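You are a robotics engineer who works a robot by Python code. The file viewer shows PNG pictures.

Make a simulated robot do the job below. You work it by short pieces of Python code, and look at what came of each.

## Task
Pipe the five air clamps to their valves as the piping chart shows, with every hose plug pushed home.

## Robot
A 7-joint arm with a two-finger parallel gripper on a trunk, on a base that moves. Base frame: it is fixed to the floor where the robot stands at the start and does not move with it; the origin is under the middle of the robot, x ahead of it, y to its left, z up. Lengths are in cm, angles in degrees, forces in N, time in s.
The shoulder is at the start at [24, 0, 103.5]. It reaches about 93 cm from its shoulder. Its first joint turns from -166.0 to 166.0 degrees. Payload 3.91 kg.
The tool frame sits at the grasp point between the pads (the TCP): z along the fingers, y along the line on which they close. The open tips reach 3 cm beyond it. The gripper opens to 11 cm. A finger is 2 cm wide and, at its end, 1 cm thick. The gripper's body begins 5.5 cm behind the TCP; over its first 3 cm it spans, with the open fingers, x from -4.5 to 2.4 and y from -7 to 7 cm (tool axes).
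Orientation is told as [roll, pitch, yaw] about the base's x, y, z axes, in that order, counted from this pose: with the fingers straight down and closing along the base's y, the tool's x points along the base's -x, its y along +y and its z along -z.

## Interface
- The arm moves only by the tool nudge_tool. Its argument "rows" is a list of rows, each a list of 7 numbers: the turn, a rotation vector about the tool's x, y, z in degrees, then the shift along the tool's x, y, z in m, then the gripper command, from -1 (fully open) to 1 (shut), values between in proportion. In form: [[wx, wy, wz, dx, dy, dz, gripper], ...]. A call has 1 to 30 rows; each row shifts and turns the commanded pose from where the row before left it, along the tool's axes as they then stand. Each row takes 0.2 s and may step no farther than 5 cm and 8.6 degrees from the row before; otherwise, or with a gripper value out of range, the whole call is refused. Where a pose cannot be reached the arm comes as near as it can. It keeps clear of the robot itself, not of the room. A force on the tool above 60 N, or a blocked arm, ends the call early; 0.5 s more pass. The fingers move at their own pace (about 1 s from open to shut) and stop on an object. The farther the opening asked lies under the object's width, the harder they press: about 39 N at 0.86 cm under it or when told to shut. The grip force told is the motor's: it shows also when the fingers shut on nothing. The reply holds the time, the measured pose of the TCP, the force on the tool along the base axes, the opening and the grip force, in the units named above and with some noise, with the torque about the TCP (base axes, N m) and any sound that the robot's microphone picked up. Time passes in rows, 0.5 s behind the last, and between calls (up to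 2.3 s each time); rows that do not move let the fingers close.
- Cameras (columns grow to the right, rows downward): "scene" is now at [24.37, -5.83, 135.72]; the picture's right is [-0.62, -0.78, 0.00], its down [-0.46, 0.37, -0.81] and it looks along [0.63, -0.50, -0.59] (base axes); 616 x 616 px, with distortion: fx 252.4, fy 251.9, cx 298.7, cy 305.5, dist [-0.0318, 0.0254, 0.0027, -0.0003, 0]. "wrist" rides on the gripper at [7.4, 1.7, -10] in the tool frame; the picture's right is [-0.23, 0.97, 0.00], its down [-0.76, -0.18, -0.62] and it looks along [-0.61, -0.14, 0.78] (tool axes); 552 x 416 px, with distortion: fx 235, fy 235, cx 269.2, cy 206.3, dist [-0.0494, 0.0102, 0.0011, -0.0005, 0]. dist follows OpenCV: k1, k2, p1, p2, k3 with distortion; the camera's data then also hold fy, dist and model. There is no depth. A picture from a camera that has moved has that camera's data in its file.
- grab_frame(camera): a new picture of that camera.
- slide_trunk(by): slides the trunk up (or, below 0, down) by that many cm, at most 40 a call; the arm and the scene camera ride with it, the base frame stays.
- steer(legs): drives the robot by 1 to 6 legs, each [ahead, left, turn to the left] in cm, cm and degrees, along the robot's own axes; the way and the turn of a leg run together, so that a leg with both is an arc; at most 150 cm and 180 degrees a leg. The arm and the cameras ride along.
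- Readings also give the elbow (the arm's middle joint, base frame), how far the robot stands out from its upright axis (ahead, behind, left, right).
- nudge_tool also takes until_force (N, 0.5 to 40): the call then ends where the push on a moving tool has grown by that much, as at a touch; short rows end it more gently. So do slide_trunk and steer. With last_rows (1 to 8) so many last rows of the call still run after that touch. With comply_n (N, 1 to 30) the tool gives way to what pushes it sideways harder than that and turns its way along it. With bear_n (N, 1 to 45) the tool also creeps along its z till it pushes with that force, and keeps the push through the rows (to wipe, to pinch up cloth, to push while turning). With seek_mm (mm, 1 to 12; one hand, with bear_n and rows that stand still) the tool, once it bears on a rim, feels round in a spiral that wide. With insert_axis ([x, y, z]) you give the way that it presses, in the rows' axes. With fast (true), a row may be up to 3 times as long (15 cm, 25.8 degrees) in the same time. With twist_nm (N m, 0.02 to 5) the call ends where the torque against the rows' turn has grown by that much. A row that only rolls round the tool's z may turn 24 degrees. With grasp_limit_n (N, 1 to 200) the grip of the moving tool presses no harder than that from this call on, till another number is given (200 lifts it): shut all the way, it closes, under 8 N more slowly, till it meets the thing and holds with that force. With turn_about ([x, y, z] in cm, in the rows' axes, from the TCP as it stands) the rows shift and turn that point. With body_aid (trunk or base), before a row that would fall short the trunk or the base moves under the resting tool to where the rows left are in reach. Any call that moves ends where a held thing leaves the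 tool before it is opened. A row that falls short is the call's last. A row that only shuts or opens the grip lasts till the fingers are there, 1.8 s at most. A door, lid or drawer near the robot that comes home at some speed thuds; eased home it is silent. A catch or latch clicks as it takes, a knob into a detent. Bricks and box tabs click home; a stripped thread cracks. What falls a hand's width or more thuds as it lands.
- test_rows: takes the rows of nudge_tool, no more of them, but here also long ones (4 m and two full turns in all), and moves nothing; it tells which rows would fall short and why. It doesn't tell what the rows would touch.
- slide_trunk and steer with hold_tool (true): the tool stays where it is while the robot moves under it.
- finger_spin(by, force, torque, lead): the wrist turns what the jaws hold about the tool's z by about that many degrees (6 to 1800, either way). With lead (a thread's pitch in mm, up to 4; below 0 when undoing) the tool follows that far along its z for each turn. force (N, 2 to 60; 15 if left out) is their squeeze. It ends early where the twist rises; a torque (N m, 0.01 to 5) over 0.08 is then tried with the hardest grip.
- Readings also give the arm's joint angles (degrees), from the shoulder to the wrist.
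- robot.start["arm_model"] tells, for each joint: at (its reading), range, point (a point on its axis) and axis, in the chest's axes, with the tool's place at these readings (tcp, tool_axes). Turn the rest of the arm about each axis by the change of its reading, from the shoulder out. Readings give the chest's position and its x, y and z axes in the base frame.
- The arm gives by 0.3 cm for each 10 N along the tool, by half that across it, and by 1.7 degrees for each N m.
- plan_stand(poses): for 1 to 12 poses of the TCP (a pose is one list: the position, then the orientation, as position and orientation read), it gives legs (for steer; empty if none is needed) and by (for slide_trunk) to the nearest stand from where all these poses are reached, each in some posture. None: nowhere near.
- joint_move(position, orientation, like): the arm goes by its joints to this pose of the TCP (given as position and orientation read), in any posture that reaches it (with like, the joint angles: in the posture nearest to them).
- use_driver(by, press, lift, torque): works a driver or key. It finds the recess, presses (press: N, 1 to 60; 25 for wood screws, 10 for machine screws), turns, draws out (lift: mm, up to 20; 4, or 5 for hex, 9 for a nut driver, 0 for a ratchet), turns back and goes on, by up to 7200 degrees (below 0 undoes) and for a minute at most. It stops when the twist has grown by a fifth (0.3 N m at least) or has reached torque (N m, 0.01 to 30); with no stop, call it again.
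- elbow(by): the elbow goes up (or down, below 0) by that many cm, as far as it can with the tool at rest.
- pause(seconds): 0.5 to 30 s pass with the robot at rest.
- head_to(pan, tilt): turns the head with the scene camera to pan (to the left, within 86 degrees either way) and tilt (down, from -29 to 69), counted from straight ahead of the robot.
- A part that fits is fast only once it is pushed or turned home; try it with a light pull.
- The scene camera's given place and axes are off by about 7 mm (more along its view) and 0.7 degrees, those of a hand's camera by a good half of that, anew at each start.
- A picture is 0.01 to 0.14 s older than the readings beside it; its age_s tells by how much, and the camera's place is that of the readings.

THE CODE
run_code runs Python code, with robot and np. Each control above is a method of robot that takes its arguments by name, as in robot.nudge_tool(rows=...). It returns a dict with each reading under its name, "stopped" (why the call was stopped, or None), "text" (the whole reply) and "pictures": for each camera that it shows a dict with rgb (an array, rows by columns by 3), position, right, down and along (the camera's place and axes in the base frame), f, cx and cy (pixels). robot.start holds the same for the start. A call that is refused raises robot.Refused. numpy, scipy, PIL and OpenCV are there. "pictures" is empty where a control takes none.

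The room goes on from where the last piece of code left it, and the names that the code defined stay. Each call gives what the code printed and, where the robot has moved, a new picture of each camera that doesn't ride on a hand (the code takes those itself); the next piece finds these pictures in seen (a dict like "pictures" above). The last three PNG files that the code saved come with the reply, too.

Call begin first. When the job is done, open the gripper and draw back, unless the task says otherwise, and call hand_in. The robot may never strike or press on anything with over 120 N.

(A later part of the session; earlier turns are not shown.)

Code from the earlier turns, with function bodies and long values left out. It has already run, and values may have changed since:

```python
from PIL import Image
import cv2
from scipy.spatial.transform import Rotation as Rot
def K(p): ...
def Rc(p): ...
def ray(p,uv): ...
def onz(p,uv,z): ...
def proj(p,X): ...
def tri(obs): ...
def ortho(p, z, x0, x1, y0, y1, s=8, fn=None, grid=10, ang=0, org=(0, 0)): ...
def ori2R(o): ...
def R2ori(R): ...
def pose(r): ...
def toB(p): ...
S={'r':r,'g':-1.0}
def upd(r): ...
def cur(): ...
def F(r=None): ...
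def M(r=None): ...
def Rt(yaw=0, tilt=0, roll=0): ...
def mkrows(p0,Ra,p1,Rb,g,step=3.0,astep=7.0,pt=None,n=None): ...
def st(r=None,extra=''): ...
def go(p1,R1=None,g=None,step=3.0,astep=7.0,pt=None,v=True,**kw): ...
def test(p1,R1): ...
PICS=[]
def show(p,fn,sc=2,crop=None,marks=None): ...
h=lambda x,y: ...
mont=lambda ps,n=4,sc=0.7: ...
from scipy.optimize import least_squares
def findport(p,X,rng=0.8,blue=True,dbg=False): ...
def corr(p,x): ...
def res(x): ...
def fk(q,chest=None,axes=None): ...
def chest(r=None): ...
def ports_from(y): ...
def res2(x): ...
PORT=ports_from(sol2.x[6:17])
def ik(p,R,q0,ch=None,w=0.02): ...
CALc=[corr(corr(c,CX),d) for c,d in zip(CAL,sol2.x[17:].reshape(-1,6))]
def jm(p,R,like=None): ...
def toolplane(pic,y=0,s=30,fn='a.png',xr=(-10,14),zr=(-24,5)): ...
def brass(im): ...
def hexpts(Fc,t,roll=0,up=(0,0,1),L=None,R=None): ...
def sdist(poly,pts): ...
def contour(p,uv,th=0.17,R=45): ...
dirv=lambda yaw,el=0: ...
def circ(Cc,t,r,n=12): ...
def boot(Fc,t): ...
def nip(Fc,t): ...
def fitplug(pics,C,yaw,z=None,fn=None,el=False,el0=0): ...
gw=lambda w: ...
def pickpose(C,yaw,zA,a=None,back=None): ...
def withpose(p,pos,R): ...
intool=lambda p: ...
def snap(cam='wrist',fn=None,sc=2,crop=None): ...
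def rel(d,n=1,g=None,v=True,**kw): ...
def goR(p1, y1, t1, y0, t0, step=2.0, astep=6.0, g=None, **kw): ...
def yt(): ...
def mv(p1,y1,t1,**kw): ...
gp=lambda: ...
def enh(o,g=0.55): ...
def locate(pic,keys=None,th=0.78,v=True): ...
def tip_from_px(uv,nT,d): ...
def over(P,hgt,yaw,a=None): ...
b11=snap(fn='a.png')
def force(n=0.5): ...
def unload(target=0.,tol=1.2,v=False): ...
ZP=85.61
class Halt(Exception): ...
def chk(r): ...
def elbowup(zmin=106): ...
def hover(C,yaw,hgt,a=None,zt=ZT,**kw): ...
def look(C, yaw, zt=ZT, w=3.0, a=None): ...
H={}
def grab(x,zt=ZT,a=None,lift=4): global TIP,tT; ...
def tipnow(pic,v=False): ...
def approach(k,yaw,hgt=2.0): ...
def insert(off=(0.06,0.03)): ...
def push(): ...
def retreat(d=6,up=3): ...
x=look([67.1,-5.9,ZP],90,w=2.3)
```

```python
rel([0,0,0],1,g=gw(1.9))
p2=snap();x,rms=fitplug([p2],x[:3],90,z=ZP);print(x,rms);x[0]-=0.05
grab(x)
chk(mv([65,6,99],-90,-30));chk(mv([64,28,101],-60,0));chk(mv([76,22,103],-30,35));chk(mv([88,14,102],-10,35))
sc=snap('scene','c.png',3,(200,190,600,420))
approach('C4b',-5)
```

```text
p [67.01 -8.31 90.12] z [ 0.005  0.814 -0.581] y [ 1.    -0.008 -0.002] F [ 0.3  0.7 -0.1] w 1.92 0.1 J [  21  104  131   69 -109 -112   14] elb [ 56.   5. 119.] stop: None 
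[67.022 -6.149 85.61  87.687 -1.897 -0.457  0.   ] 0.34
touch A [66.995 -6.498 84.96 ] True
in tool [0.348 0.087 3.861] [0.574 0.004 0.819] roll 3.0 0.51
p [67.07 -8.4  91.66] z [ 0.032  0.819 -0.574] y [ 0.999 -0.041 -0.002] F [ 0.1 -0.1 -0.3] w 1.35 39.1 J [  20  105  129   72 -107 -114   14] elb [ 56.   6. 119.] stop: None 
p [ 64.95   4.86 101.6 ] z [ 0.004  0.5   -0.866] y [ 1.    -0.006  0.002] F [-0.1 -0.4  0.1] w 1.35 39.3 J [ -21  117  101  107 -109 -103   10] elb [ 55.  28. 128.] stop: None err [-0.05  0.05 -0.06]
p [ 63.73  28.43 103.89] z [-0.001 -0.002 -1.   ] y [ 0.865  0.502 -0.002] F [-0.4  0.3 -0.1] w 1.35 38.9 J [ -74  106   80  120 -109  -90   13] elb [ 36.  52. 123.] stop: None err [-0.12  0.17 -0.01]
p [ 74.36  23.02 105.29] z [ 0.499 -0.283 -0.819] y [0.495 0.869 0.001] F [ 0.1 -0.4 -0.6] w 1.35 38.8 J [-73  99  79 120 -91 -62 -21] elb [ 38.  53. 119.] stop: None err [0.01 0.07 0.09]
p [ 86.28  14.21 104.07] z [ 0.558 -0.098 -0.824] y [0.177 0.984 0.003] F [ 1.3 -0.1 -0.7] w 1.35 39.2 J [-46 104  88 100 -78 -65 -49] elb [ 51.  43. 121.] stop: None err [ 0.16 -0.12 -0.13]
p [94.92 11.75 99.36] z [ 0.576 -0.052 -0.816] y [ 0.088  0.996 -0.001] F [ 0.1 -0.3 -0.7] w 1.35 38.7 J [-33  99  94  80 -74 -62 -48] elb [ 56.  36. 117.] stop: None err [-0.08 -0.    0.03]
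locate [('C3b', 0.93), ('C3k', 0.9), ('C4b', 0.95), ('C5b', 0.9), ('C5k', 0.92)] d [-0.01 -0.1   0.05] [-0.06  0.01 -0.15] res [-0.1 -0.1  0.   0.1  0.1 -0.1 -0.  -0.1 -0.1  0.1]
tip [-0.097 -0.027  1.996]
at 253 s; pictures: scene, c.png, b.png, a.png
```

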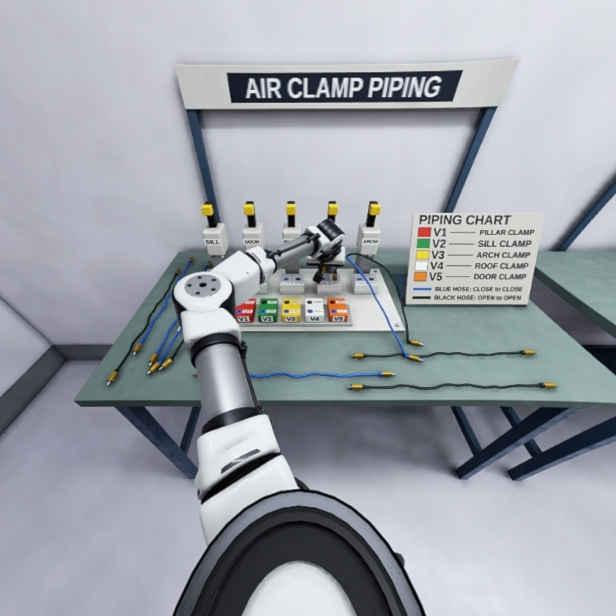

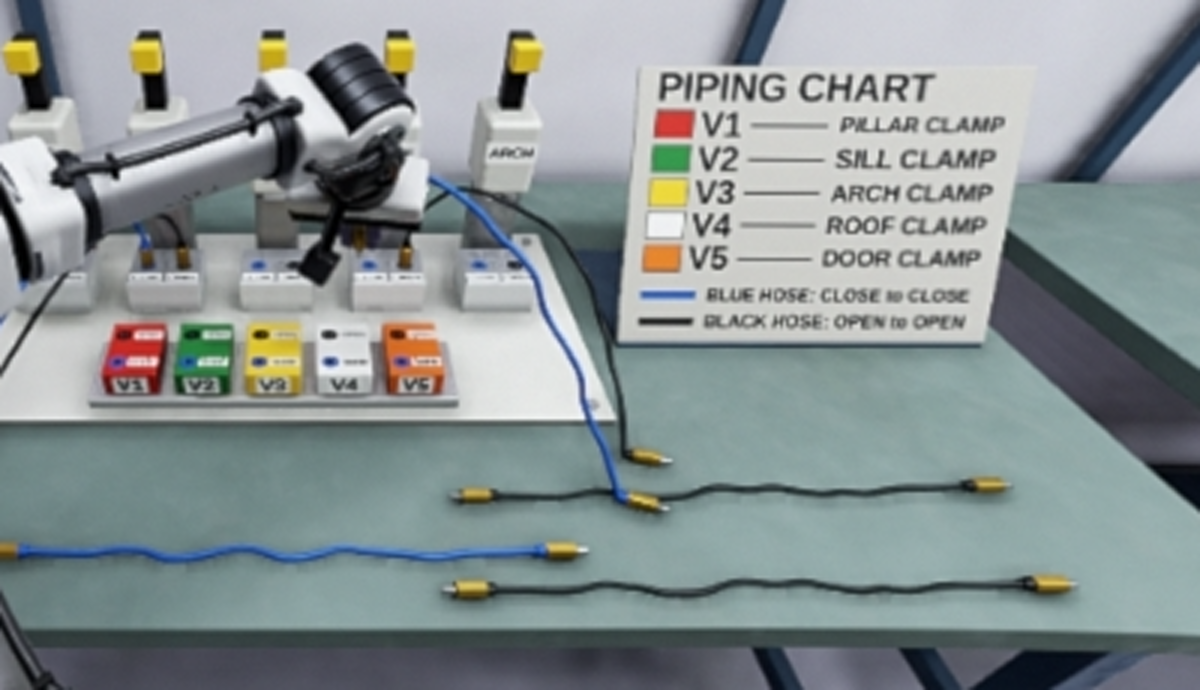

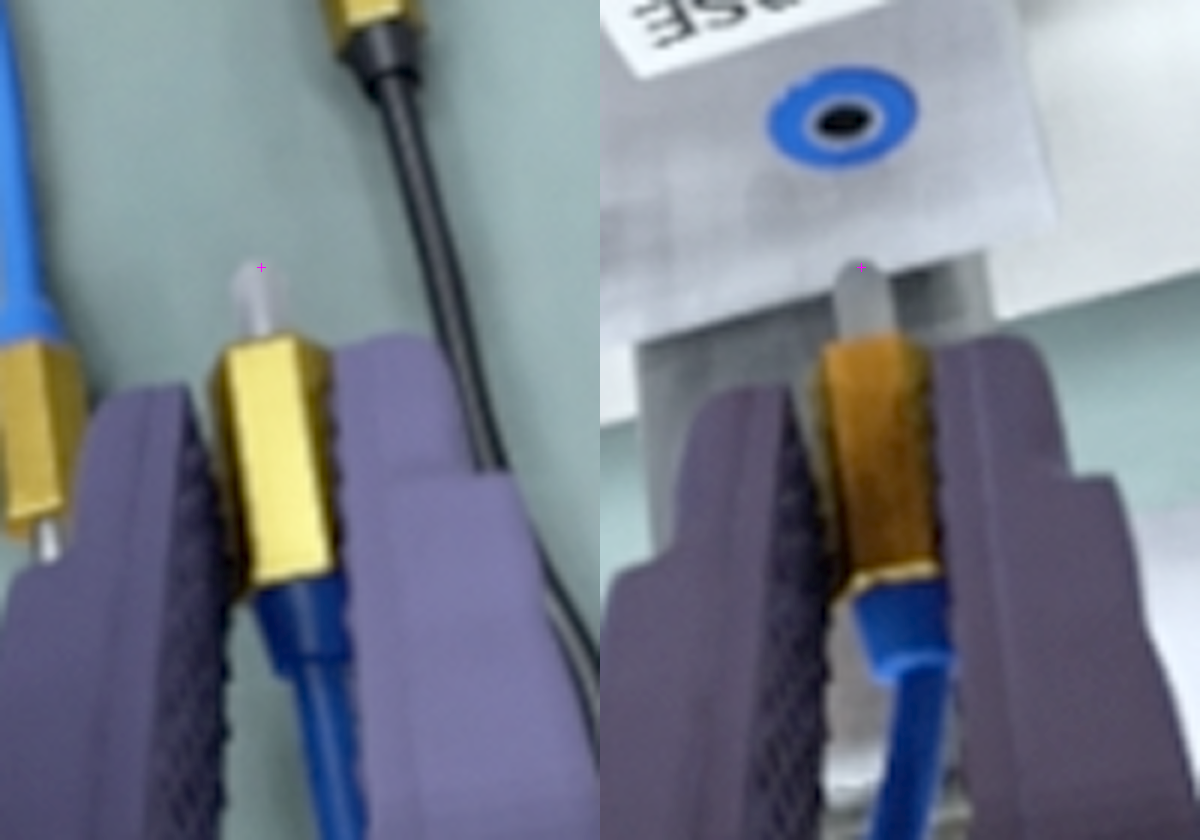

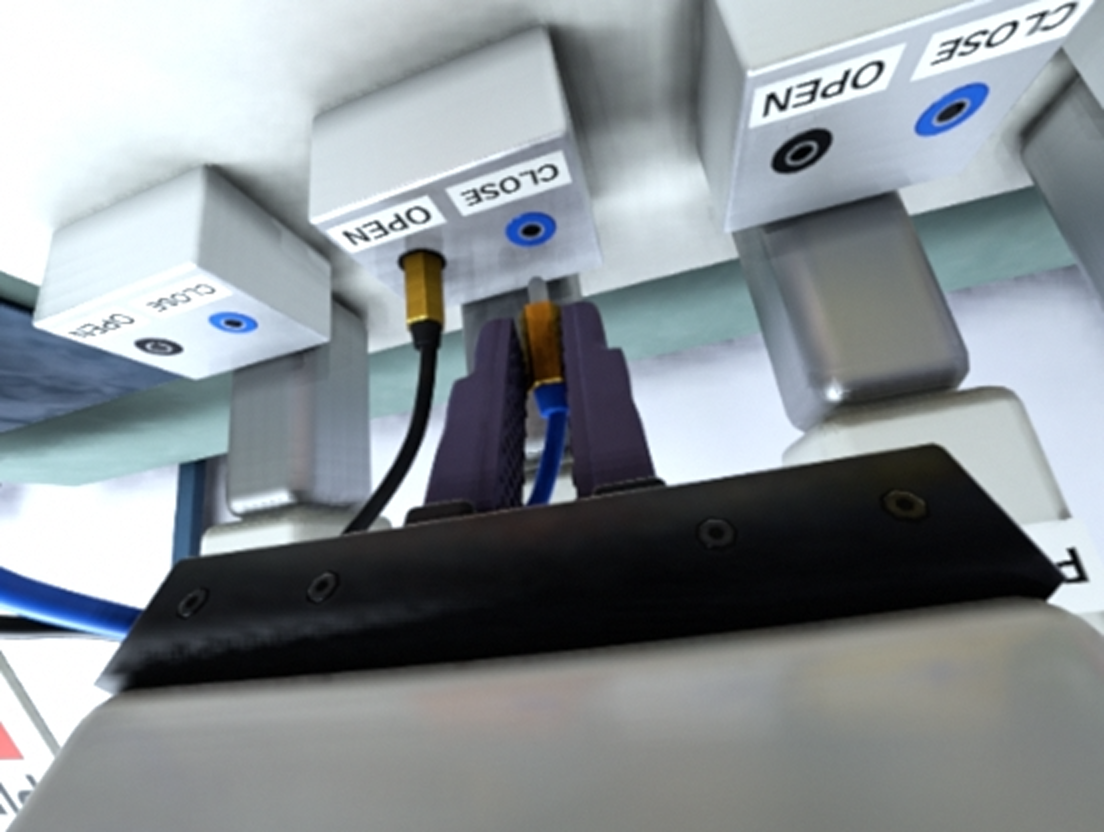

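```python
insert(off=(0.09,0.03));retreat();
chk(mv([76,18,108],0,10))
chk(mv([64,20,108],45,0))
sc=snap('scene','c.png',3,(60,190,600,420))
```

```text
at mouth [-0.009 -0.037  0.448]
first touch [ 0.13   0.016 -0.67 ] [-0.392 -0.129 -1.4  ]
  push [ 2.2 -0.1  5.2] -0.77
  push [-0.4  0.3 10.4] -1.04
HEARD snap
  push [ 0.9 -0.1 10. ] -1.45
  push [ 0.9  0.1 15.5] -1.44
pushed [ 0.134  0.015 -1.319]
pull [-1.009  0.664 -4.5  ] [ 0.123  0.02  -1.317]
p [88.51 12.25 97.75] z [ 0.57 -0.05 -0.82] y [ 0.085  0.996 -0.001] F [-0.1  0.1  0.9] w 2.83 0.1 J [-41  96  93  96 -67 -65 -58] elb [ 54.  41. 117.] stop: None 
p [ 75.14  18.12 110.72] z [ 0.179 -0.001 -0.984] y [-0.001  1.    -0.002] F [-1.4  1.1  0.4] w 2.83 0.0 J [ -52  107   77  102 -102  -92  -53] elb [ 48.  45. 125.] stop: None err [-0.06  0.12 -0.08]
p [ 63.84  19.68 110.97] z [-0.005  0.    -1.   ] y [-0.706  0.708  0.003] F [-0.5  0.5  0.2] w 2.83 0.0 J [ -62  110   72  116 -116  -97 -103] elb [ 42.  48. 126.] stop: None err [ 0.06 -0.11  0.07]
at 281 s; pictures: scene, b.png, a.png, c.png
```

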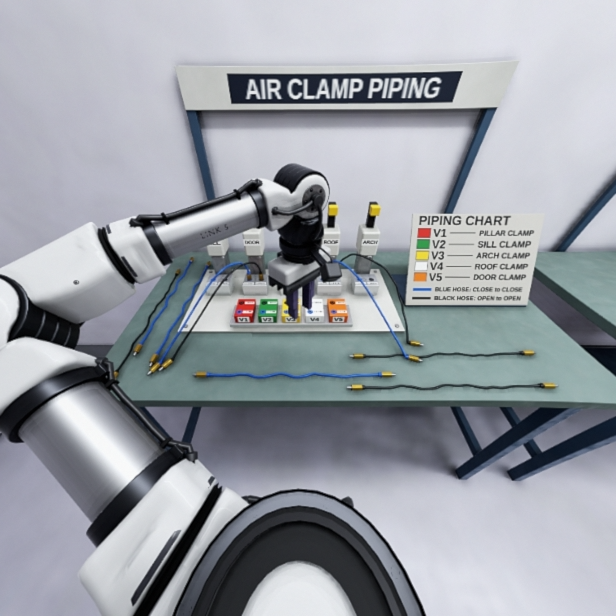

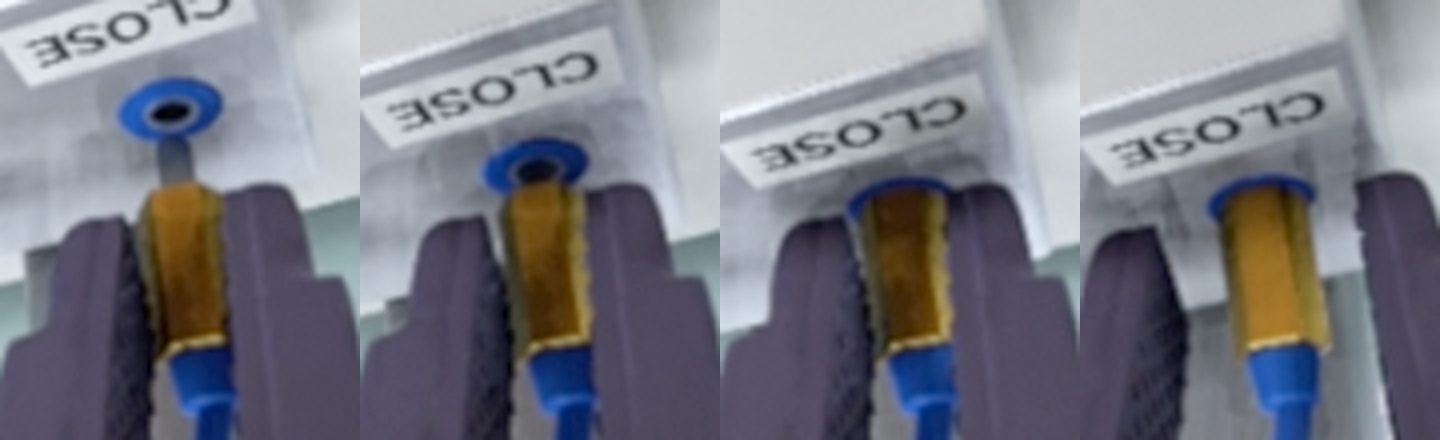

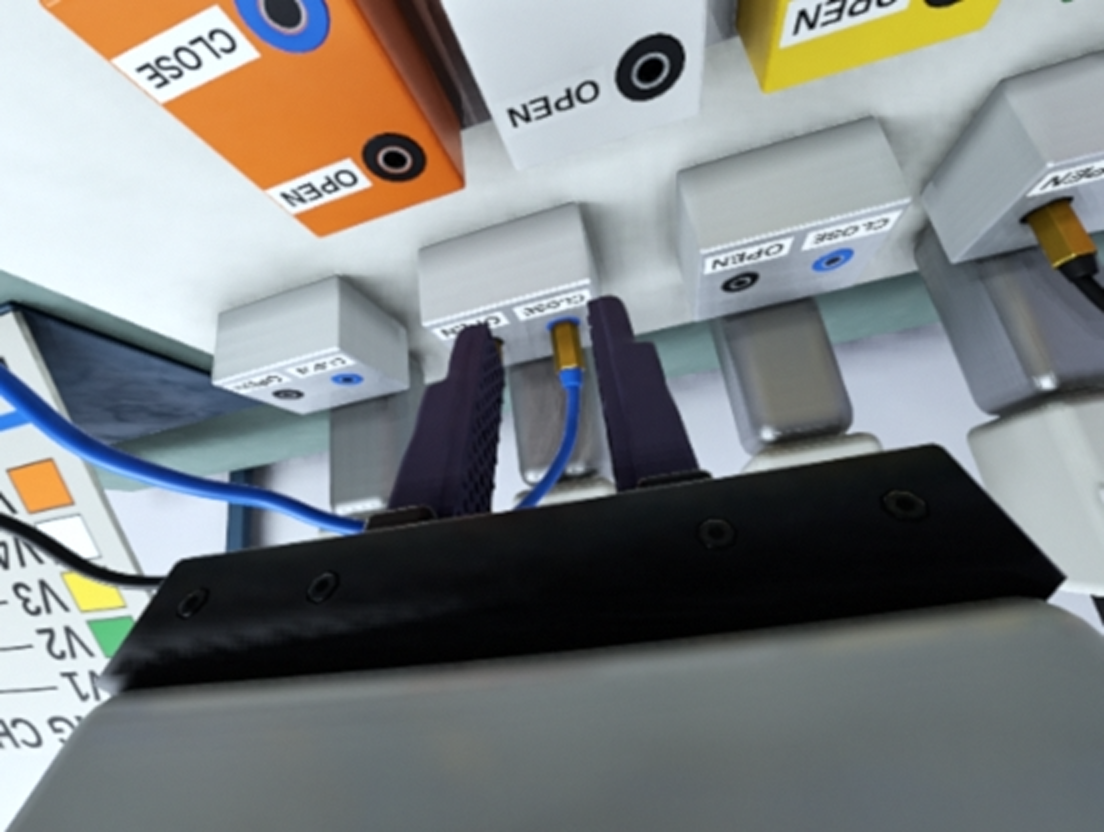

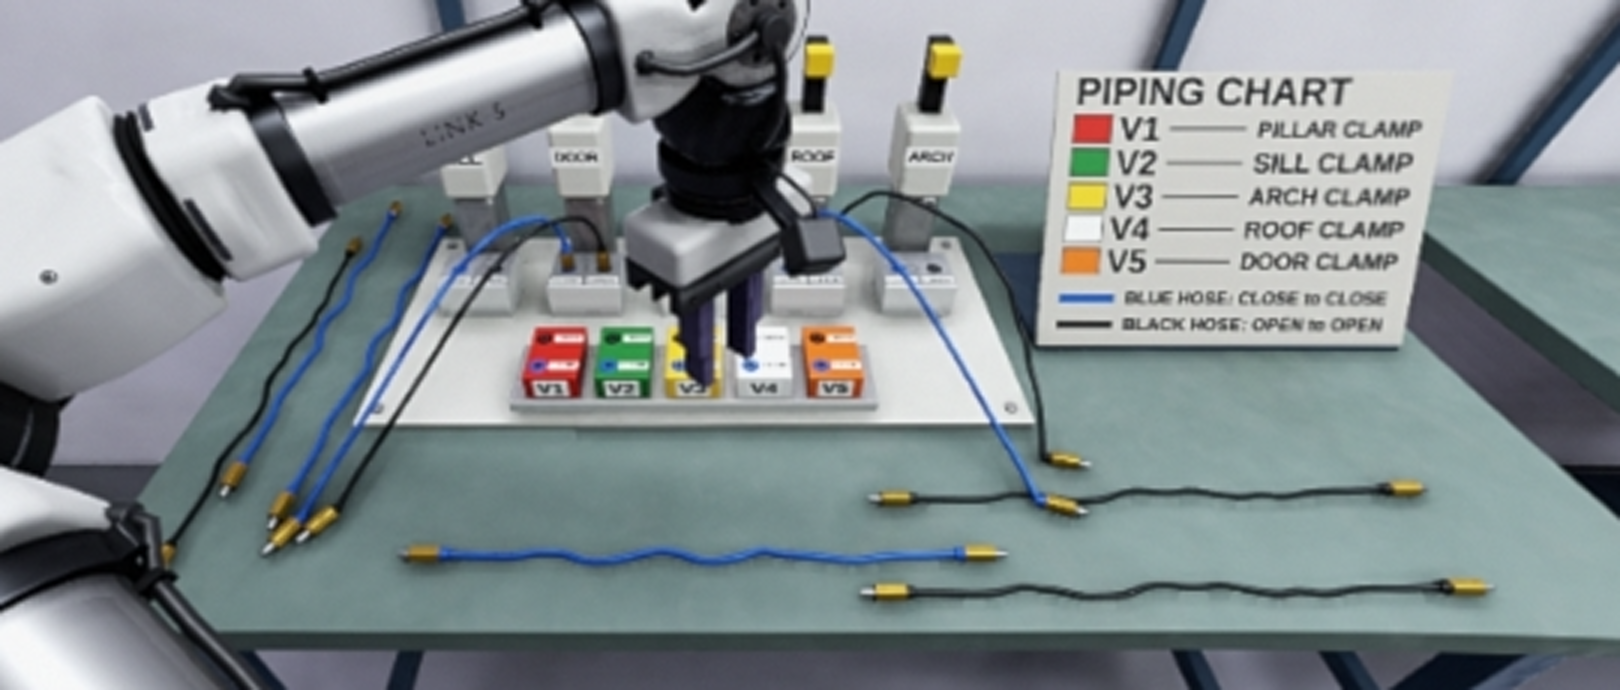

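```python
chk(mv([62,10,106],-90,-25))
x=look([59.7,5.7,ZP],90,w=2.6)
grab(x)
chk(mv([62,14,99],-90,-30));chk(mv([66,36,101],-60,0));chk(mv([77,30,103],-30,35));chk(mv([88,23,102],-10,35))
approach('C3k',-5)
```

```text
p [ 61.97   9.15 108.68] z [ 0.002  0.424 -0.906] y [ 1.    -0.001  0.002] F [0.1 0.6 0.5] w 2.83 0.1 J [ -34  112   81  114 -110 -114    9] elb [ 53.  36. 127.] stop: None err [-0.03  0.1  -0.08]
p [59.66  3.65 94.53] z [-0.005  0.818 -0.575] y [ 1.     0.005 -0.002] F [ 0.7 -0.5  0.4] w 2.57 0.0 J [  -3  110  116  105 -108 -115   -4] elb [ 58.  19. 123.] stop: None err [-0.04  0.09 -0.01]
fit1 [59.647  5.488 85.61  90.825  1.136  0.559 -0.   ] 0.26
p [59.89  3.22 90.  ] z [-0.008  0.818 -0.575] y [1.    0.011 0.003] F [ 0.1 -0.3 -0.2] w 2.57 0.0 J [   1  108  123  103 -107 -110   -4] elb [ 59.  17. 122.] stop: None err [ 0.21 -0.14 -0.04]
fit2 [59.73   5.364 85.61  90.711  1.326  0.667 -0.   ] 0.37
touch A [59.529  5.193 84.98 ] True
in tool [0.382 0.077 3.911] [ 0.574 -0.009  0.819] roll 2.0 0.37
p [59.5   3.28 91.48] z [-0.008  0.819 -0.574] y [1.    0.011 0.002] F [-0.5  0.2  0. ] w 1.33 39.3 J [   0  109  121  104 -108 -112   -5] elb [ 59.  17. 122.] stop: None 
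p [ 62.19  12.7  101.68] z [-0.002  0.506 -0.863] y [ 1.     0.001 -0.002] F [ 0.5 -0.  -1. ] w 1.33 39.3 J [ -36  116   94  119 -106 -104   11] elb [ 52.  36. 128.] stop: None err [ 0.19 -0.11  0.02]
p [ 65.95  36.45 103.76] z [ 0.005 -0.005 -1.   ] y [0.869 0.495 0.002] F [-0.1  0.3 -0.5] w 1.33 39.5 J [ -79  104   82  111 -106  -92   26] elb [ 34.  54. 122.] stop: None err [ 0.1   0.19 -0.14]
p [ 75.29  30.91 105.15] z [ 0.491 -0.285 -0.823] y [ 0.501  0.866 -0.001] F [-0.9 -0.1 -0.6] w 1.33 38.9 J [-79  95  78 113 -96 -64  -6] elb [ 34.  55. 116.] stop: None err [-0.06 -0.04 -0.05]
p [ 86.15  23.36 104.41] z [ 0.567 -0.095 -0.818] y [0.167 0.986 0.001] F [-0.7  0.6 -0.4] w 1.33 38.4 J [-57 101  87 100 -80 -63 -39] elb [ 46.  48. 120.] stop: None err [0.03 0.03 0.21]
p [94.96 20.58 99.16] z [ 0.568 -0.056 -0.821] y [ 0.092  0.996 -0.004] F [-0.6  0.4 -1.5] w 1.33 38.7 J [-42  97  93  80 -76 -60 -39] elb [ 53.  41. 116.] stop: None err [-0.09  0.04 -0.23]
locate [('C3b', 0.95), ('C3k', 0.9), ('C5b', 0.8)] d [0.02 0.11 0.13] [-0.03 -0.01  0.01] res [ 0.1 -0.1 -0.1  0.2 -0.   0. ]
tip [ 0.079 -0.031  2.048]
at 310 s; pictures: scene, b.png, a.png
```

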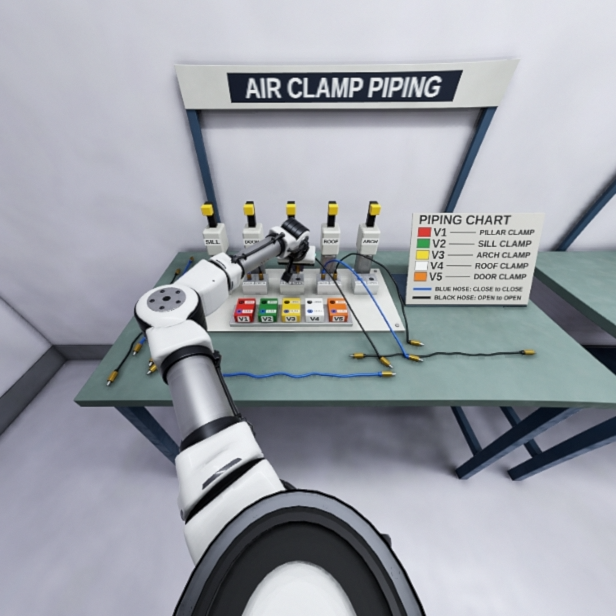

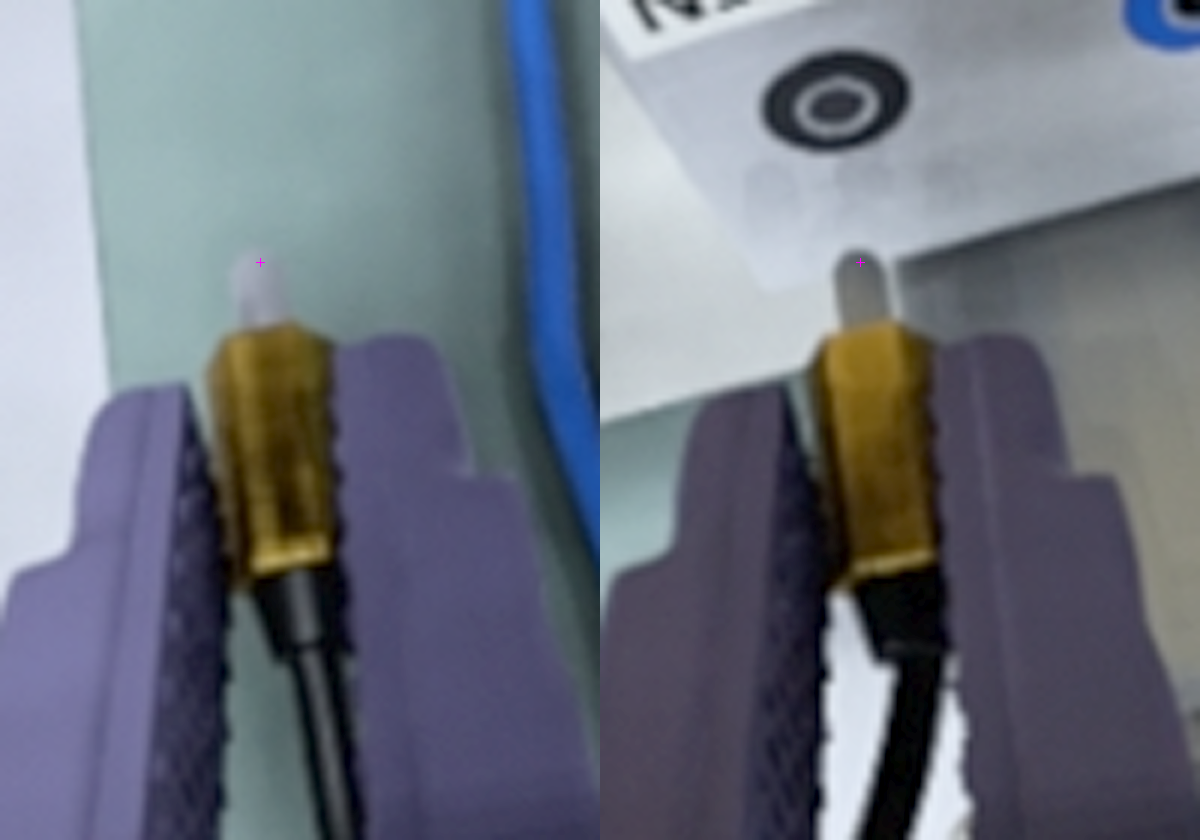

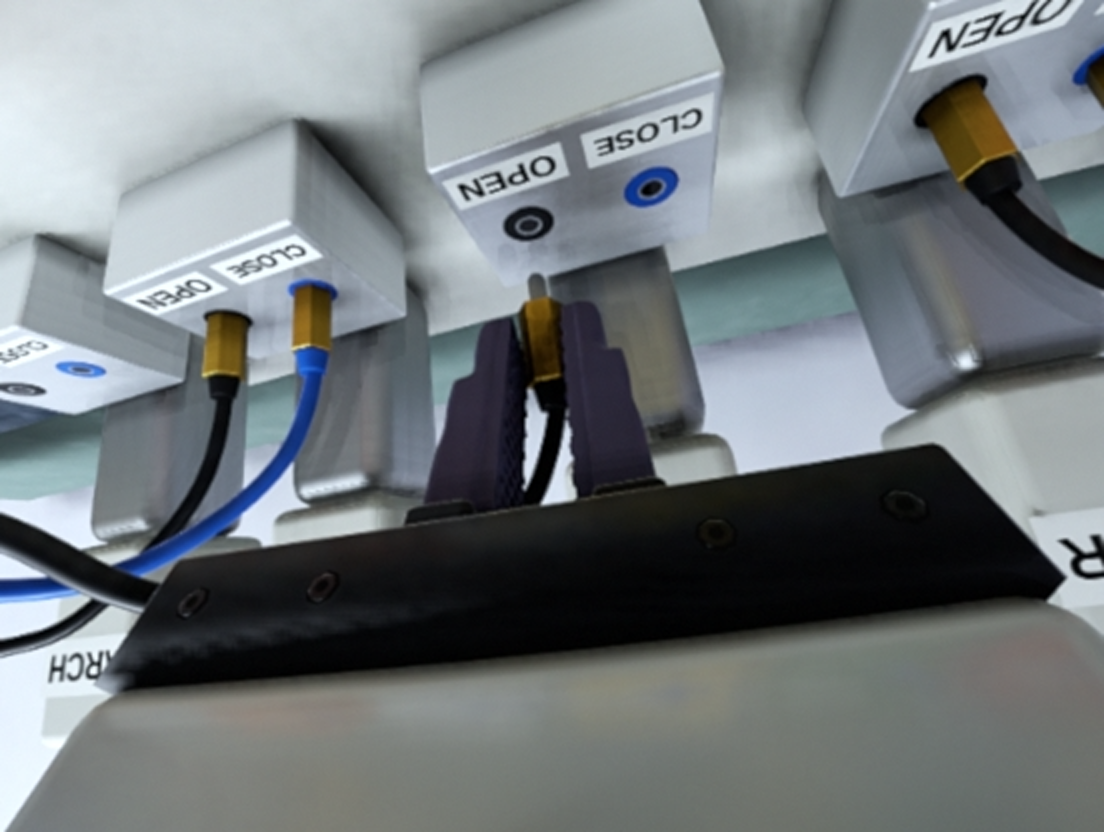

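```python
insert(off=(0.08,0.03));retreat();
chk(mv([76,26,108],0,10))
chk(mv([64,40,106],-90,-20))
sc=snap('scene','c.png',3,(60,190,600,420))
```

```text
at mouth [-0.017 -0.037  0.552]
first touch [ 0.012  0.005 -0.558] [ 0.066 -0.668 -0.9  ]
  push [0.3 0.2 6.2] -0.71
  push [ 0.   0.4 13.6] -0.92
HEARD snap
  push [ 1.2  0.4 11.2] -1.37
  push [ 0.1 -0.  14.4] -1.37
pushed [ 0.131  0.021 -1.268]
pull [-1.357  0.091 -5.1  ] [ 0.041  0.017 -1.225]
p [88.58 21.13 97.81] z [ 0.573 -0.048 -0.818] y [0.087 0.996 0.003] F [0.3 0.4 0.6] w 2.84 0.0 J [-50  97  93  97 -71 -61 -48] elb [ 49.  46. 116.] stop: None 
p [ 75.16  25.95 110.85] z [ 0.172 -0.004 -0.985] y [-0.004  1.    -0.005] F [-0.1  0.4 -0.5] w 2.84 0.1 J [ -60  108   76  100 -104  -92  -43] elb [ 44.  48. 124.] stop: None err [-0.04 -0.05  0.05]
p [ 64.    39.19 108.76] z [ 0.005  0.345 -0.938] y [ 1.    -0.     0.005] F [-0.  -0.5  0. ] w 2.84 0.1 J [ -78  110   77  115  -97 -105   53] elb [ 34.  52. 125.] stop: None err [-0.   -0.1  -0.07]
at 340 s; pictures: scene, b.png, a.png, c.png
```

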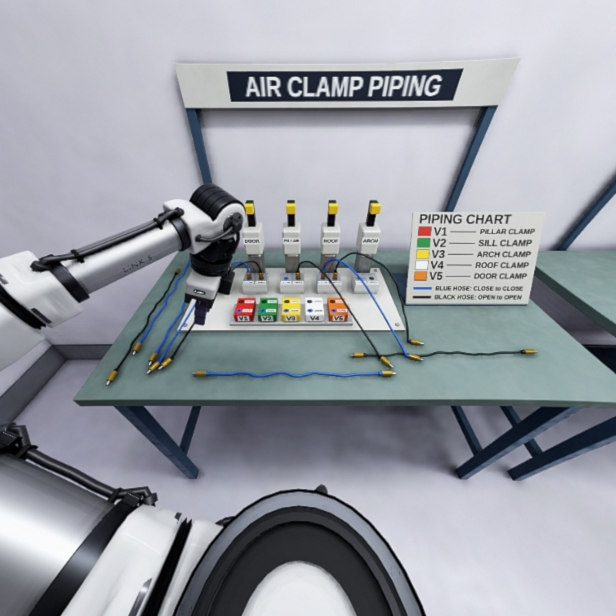

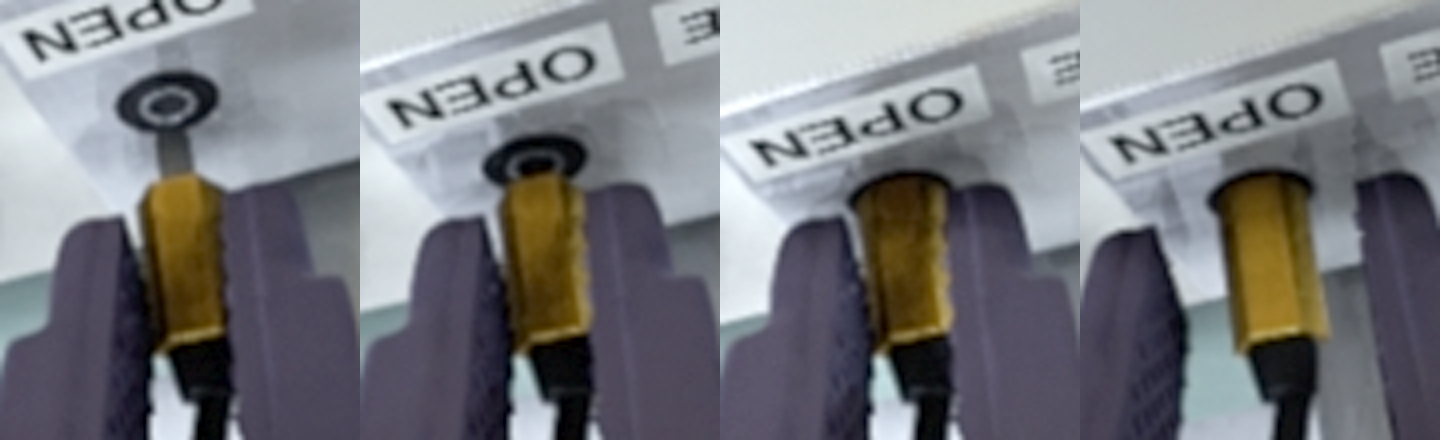

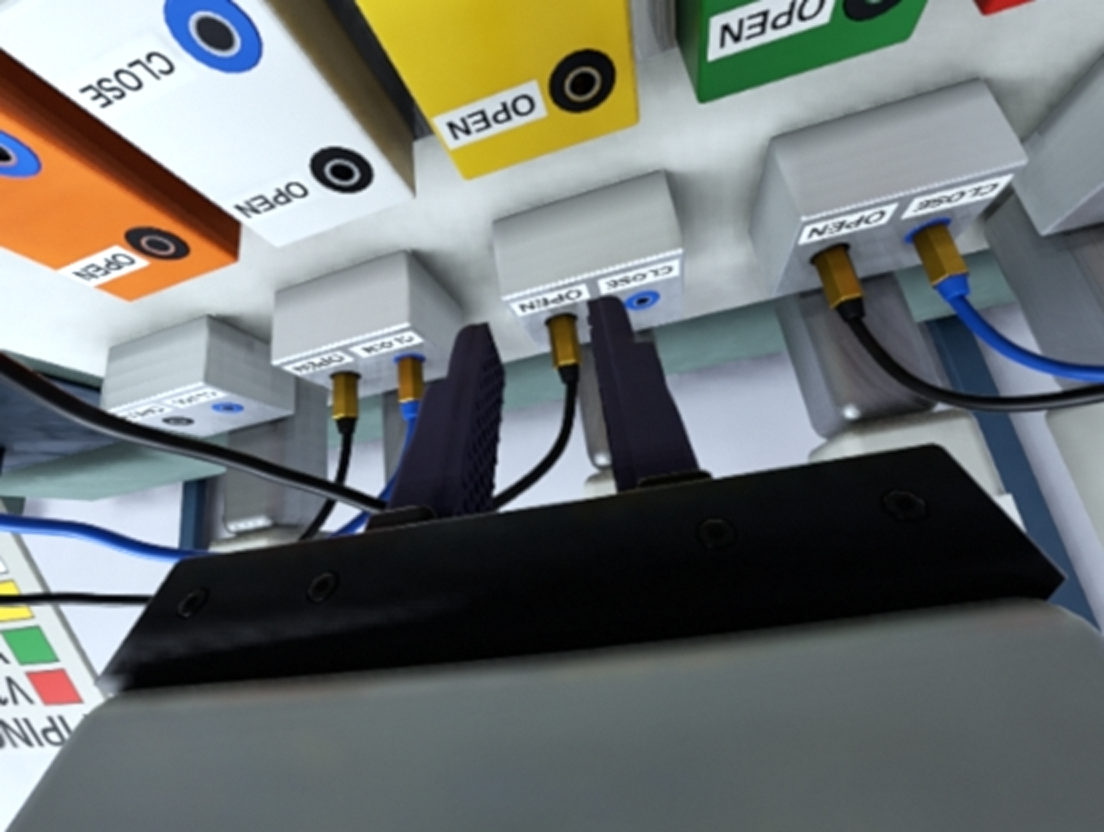

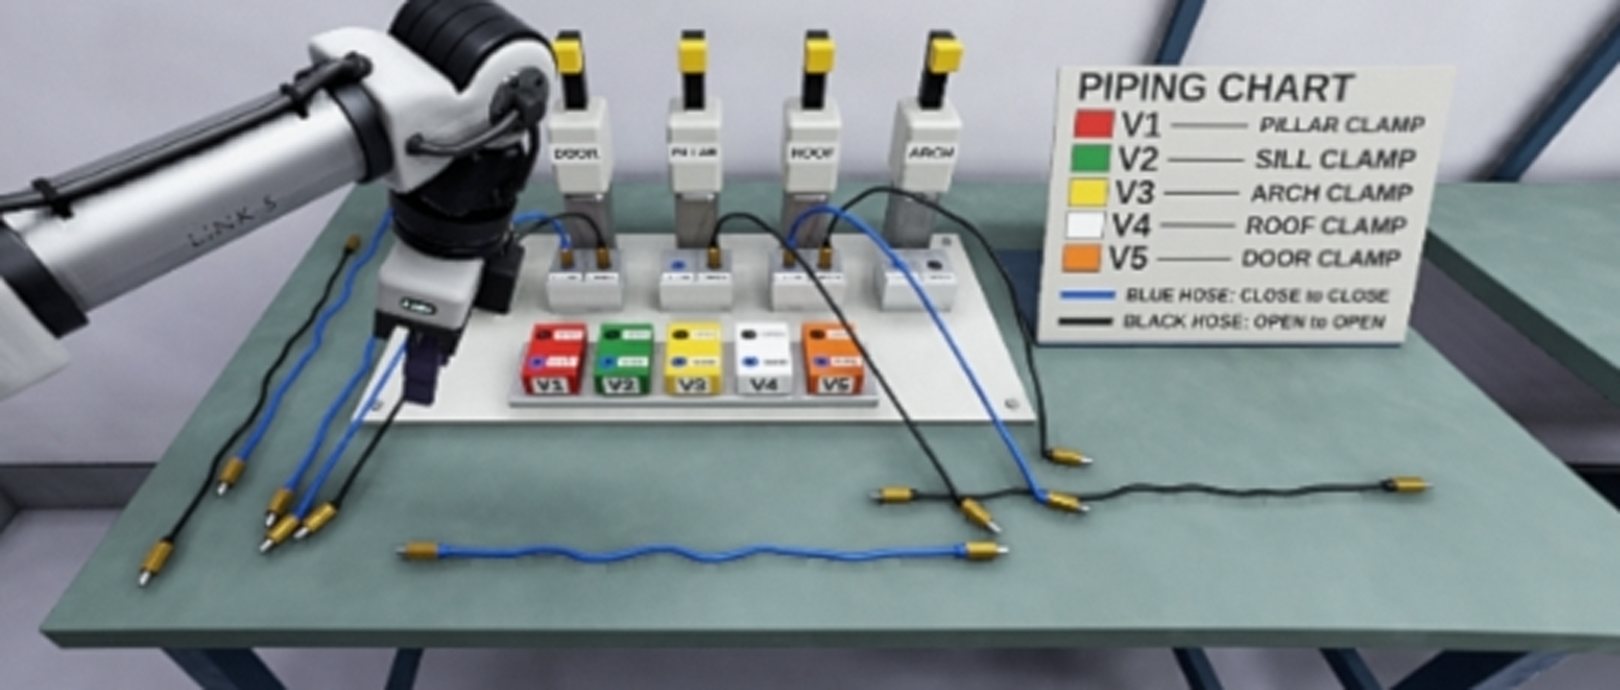

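```python
x=look([63.0,45.6,ZP],90,w=2.6)
grab(x)
chk(mv([63,54,103],-90,-20));chk(mv([70,44,106],-60,10));chk(mv([78,33,104],-30,35));chk(mv([88,26,102],-10,35))
approach('C3b',-5)
```

```text
p [62.95 43.41 94.69] z [ 0.     0.82  -0.572] y [1.    0.    0.001] F [0.1 0.3 0.4] w 2.64 0.0 J [ -66  109  110  124  -64 -109   34] elb [ 41.  50. 123.] stop: None err [-0.05 -0.06  0.15]
fit1 [63.409 45.514 85.61  89.406 -0.235 -0.952 -0.   ] 0.23
p [63.34 43.52 90.  ] z [ 0.008  0.82  -0.572] y [ 1.    -0.008  0.002] F [ 0.1 -0.  -0.1] w 2.64 0.1 J [ -64  105  116  122  -60 -107   32] elb [ 43.  50. 120.] stop: None err [-0.04  0.14 -0.04]
fit2 [63.558 45.482 85.61  90.054  0.875  0.066 -0.   ] 0.19
touch A [63.467 45.253 84.99 ] True
in tool [ 0.387 -0.035  3.918] [0.574 0.006 0.819] roll 2.0 0.32
p [63.56 43.31 91.46] z [-0.004  0.819 -0.574] y [ 1.    -0.    -0.007] F [ 0.3 -0.5 -0.9] w 1.34 39.0 J [ -62  109  116  122  -64 -105   32] elb [ 43.  49. 122.] stop: None 
p [ 62.97  53.44 105.92] z [ 0.004  0.335 -0.942] y [ 1.    -0.006  0.002] F [0.4 0.1 0.4] w 1.34 38.6 J [-90 110  85 106 -92 -95  74] elb [ 28.  54. 124.] stop: None err [-0.03  0.15  0.09]
p [ 69.78  44.75 108.73] z [ 0.085 -0.153 -0.984] y [ 0.865  0.502 -0.003] F [-0.8 -0.1  0.2] w 1.34 39.2 J [ -80  105   79   93 -113  -93   44] elb [ 33.  54. 122.] stop: None err [ 0.18  0.05 -0.07]
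p [ 76.25  34.07 106.31] z [ 0.495 -0.287 -0.82 ] y [0.504 0.864 0.001] F [ 0.8 -0.1 -0.8] w 1.34 38.7 J [ -80  100   80  108 -103  -61    1] elb [ 34.  54. 119.] stop: None err [-0.1   0.12  0.11]
p [ 86.26  26.24 104.1 ] z [ 0.566 -0.091 -0.819] y [0.166 0.986 0.004] F [-0.7  0.6  0. ] w 1.34 39.3 J [-59 106  90  99 -86 -57 -36] elb [ 44.  48. 122.] stop: None err [ 0.14 -0.09 -0.1 ]
p [95.06 24.67 99.27] z [ 0.574 -0.056 -0.817] y [ 0.093  0.996 -0.003] F [-0.5 -0.5  0.5] w 1.34 38.9 J [-45 100  96  80 -82 -56 -35] elb [ 51.  43. 118.] stop: None err [-0.02 -0.07 -0.12]
locate [('C3b', 0.95)] d [-0.03 -0.    0.02] [-0.   -0.01 -0.  ] res [0. 0.]
tip [-0.05   0.064  2.052]
at 363 s; pictures: scene, b.png, a.png
```

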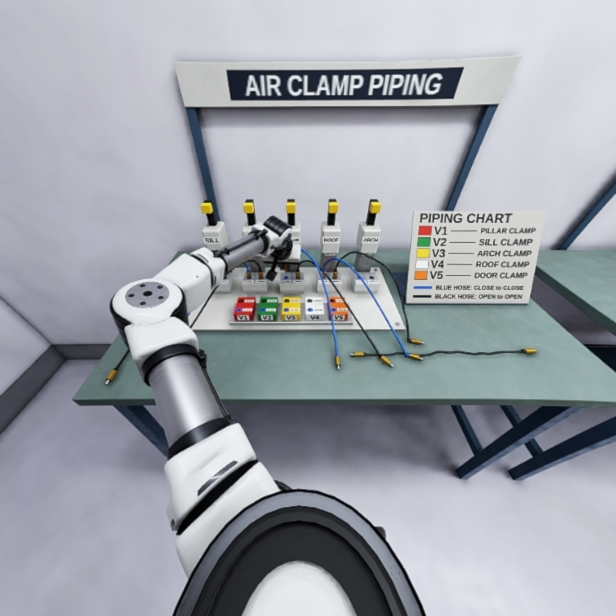

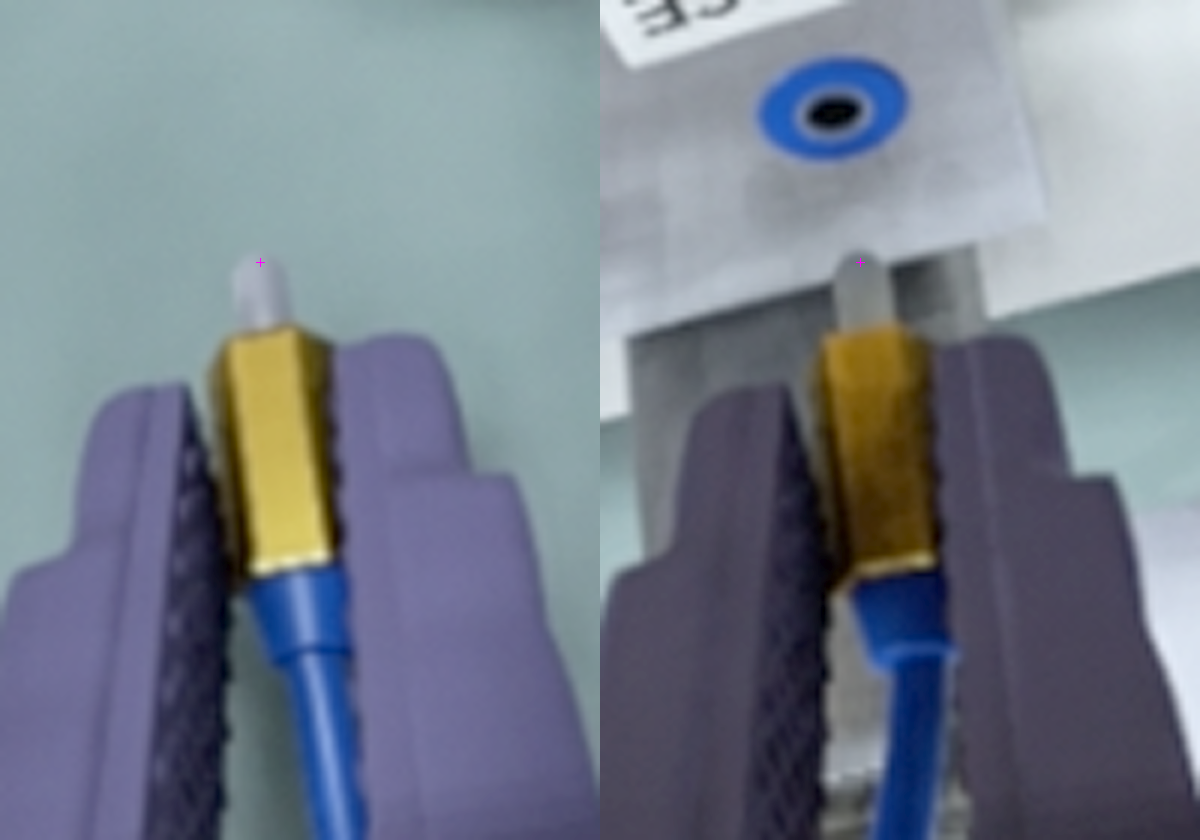

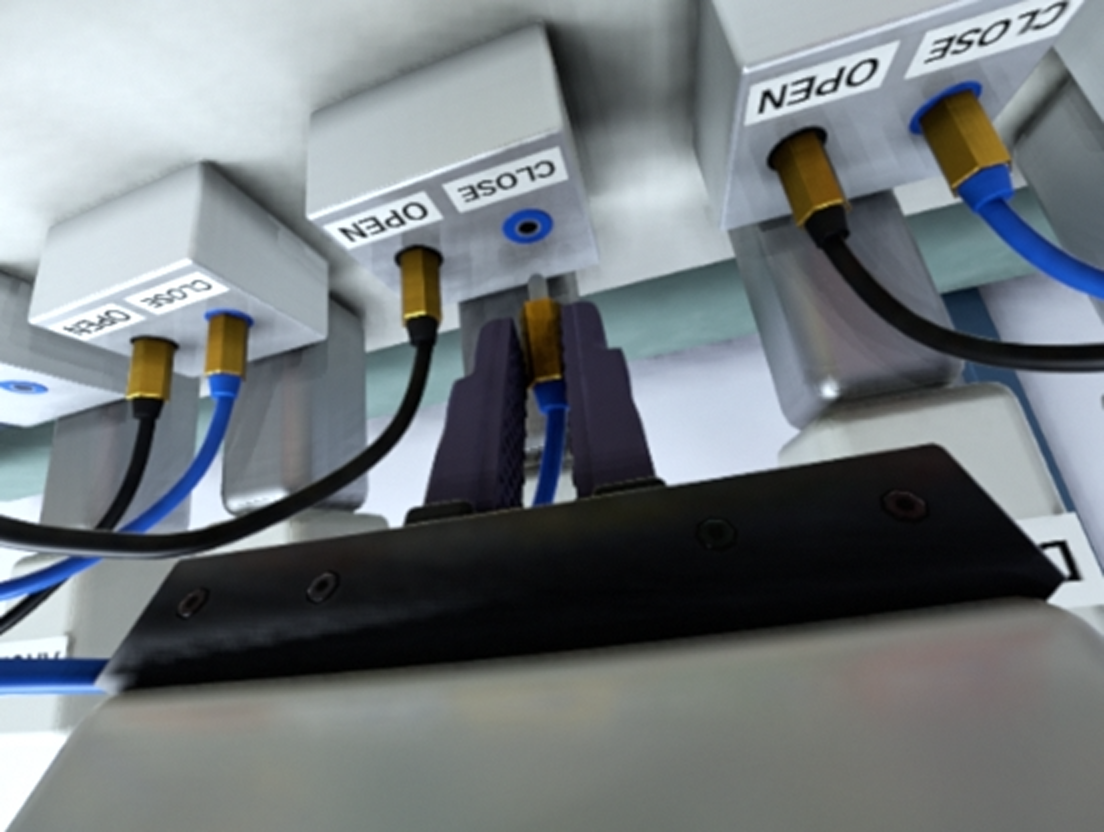

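```python
ref=withpose(b11,*locate(b11))
o1=ortho(ref,90.74,95,101,30,41,50,grid=1)
refv=CALc[9]
o2=ortho(refv,90.74,80,88.5,17,28,50,grid=1)
Image.fromarray(np.vstack([o1,o2])).save('a.png')
```

```text
locate [('C1b', 0.95), ('C1k', 0.92), ('C2b', 0.95), ('C2k', 0.89), ('C3b', 0.94), ('C3k', 0.93)] d [0.06 0.06 0.17] [-0.08 -0.02  0.  ] res [-0.1 -0.1  0.1  0.1  0.1 -0.1 -0.1  0.2  0.1 -0.  -0.   0. ]
at 363 s; pictures: a.png
```

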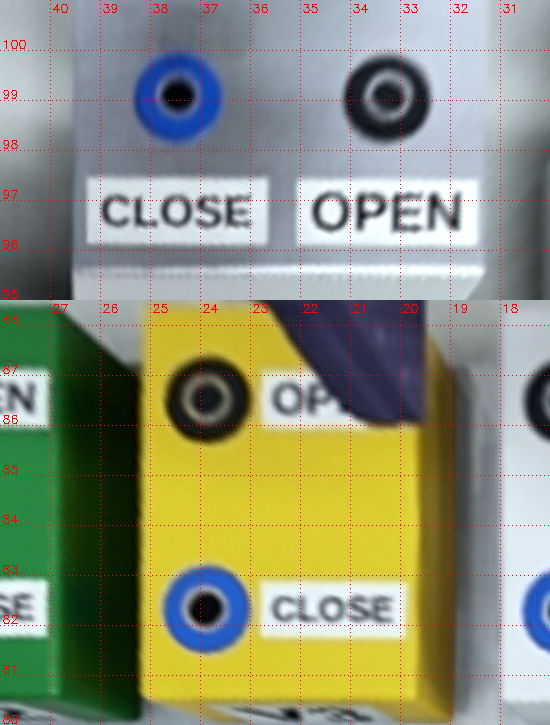

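```python
LOFF={'C':np.array([-2.3,0,0]),'V':np.array([0,-2.55,0])};LH={'C':(0.55,1.65),'V':(0.45,1.35)}
def lpatch(p,X,hs,m=0): return ortho(p,X[2],X[0]-hs[0]-m+1e-6,X[0]+hs[0]+m,X[1]-hs[1]-m+1e-6,X[1]+hs[1]+m,20,grid=0).astype('f4').mean(2)
LT={'Cb':lpatch(ref,PORT['C2b']+LOFF['C'],LH['C']),'Ck':lpatch(ref,PORT['C2k']+LOFF['C'],LH['C']),'Vb':lpatch(refv,PORT['V3b']+LOFF['V'],LH['V']),'Vk':lpatch(refv,PORT['V4k']+LOFF['V'],LH['V'])}
def findlabel(p,k,m_=0.45):
    X=PORT[k]+LOFF[k[0]];uv=proj(p,X);c=(X-p['position'])@Rc(p)
    if c[2]<3 or c[2]>32 or not(25<uv[0]<527 and 10<uv[1]<300):return None
    m=cv2.matchTemplate(lpatch(p,X,LH[k[0]],m_),LT[k[0]+k[-1]],cv2.TM_CCOEFF_NORMED);i,j=np.unravel_index(m.argmax(),m.shape)
    if min(i,j)<1 or i>=m.shape[0]-1 or j>=m.shape[1]-1:return None
    di=.5*(m[i-1,j]-m[i+1,j])/(m[i-1,j]-2*m[i,j]+m[i+1,j]);dj=.5*(m[i,j-1]-m[i,j+1])/(m[i,j-1]-2*m[i,j]+m[i,j+1])
    return proj(p,X+[m_-(i+di)/20,m_-(j+dj)/20,0]),m[i,j],X
def locate(pic,keys=None,th=0.8,v=True):
    obs=[]
    for k in (PORT if keys is None else keys):
        f=findport(pic,PORT[k],rng=0.5,blue=k[-1]=='b')
        if f and f[1]>th: obs.append((k,f[0],f[1],PORT[k]))
    for k in PORT:
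        f=findlabel(pic,k)
        if f and f[1]>0.75: obs.append(('L'+k,f[0],f[1],f[2]))
    p0,Ra=pic['tool'];S['nobs']=len(obs)
    if 'raw' in pic:p0=(p0+pic['raw'][0])/2
    def f(x):
        q=withpose(pic,p0+x[:3],Rot.from_rotvec(np.radians(x[3:])).as_matrix()@Ra)
        return np.concatenate([(proj(q,X)-uv)/0.25 for k,uv,_,X in obs]+[x[:3]/S.get('sig',0.08),x[3:]/0.12])
    s=least_squares(f,np.zeros(6),loss='soft_l1',f_scale=1.5)
    if v:print('locate',' '.join(f'{o[0]}:{o[2]:.2f}' for o in obs),'d',(p0+s.x[:3]-pic['tool'][0]).round(2),s.x[3:].round(2),'maxres',abs(np.r_[0,s.fun[:-6]]*.25).max().round(1))
    return p0+s.x[:3],Rot.from_rotvec(np.radians(s.x[3:])).as_matrix()@Ra
print(tipnow(H['hov'],True)-PORT['C3b'])
insert(off=(0.08,0.03));retreat();
chk(mv([76,28,108],0,10))
sc=snap('scene','c.png',3,(60,190,600,420))
```

```text
locate C3b:0.95 LC2k:0.94 LC3b:0.94 LC3k:0.98 LC4b:0.85 LC4k:0.83 d [-0.03 -0.01  0.03] [-0.07 -0.01  0.03] maxres 0.1
[-0.053  0.058  2.055]
at mouth [ 0.078 -0.099  0.495]
at mouth [-0.039  0.047  0.481]
first touch [ 0.055  0.026 -0.63 ] [ 0.755 -0.824 -2.9  ]
  push [-0.  -1.8  4.7] -0.74
  push [ 1.7 -1.8 11.8] -0.97
HEARD snap
  push [ 1.4 -1.9  9.9] -1.23
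  push [-0.7 -0.2 15.1] -1.26
pushed [ 0.071  0.026 -1.272]
pull [-0.107  0.169 -4.3  ] [ 0.063  0.029 -1.273]
p [88.39 25.36 97.87] z [ 0.575 -0.045 -0.817] y [0.084 0.996 0.004] F [-0.4 -0.1  0. ] w 2.83 0.0 J [-55 102  96  97 -78 -55 -44] elb [ 47.  47. 119.] stop: None 
p [ 75.34  28.1  110.92] z [ 0.167 -0.001 -0.986] y [-0.001  1.    -0.002] F [-0.4  0.2  0.1] w 2.83 0.1 J [ -62  110   78   99 -105  -91  -40] elb [ 43.  48. 125.] stop: None err [0.14 0.1  0.12]
at 387 s; pictures: scene, b.png, a.png, c.png
```

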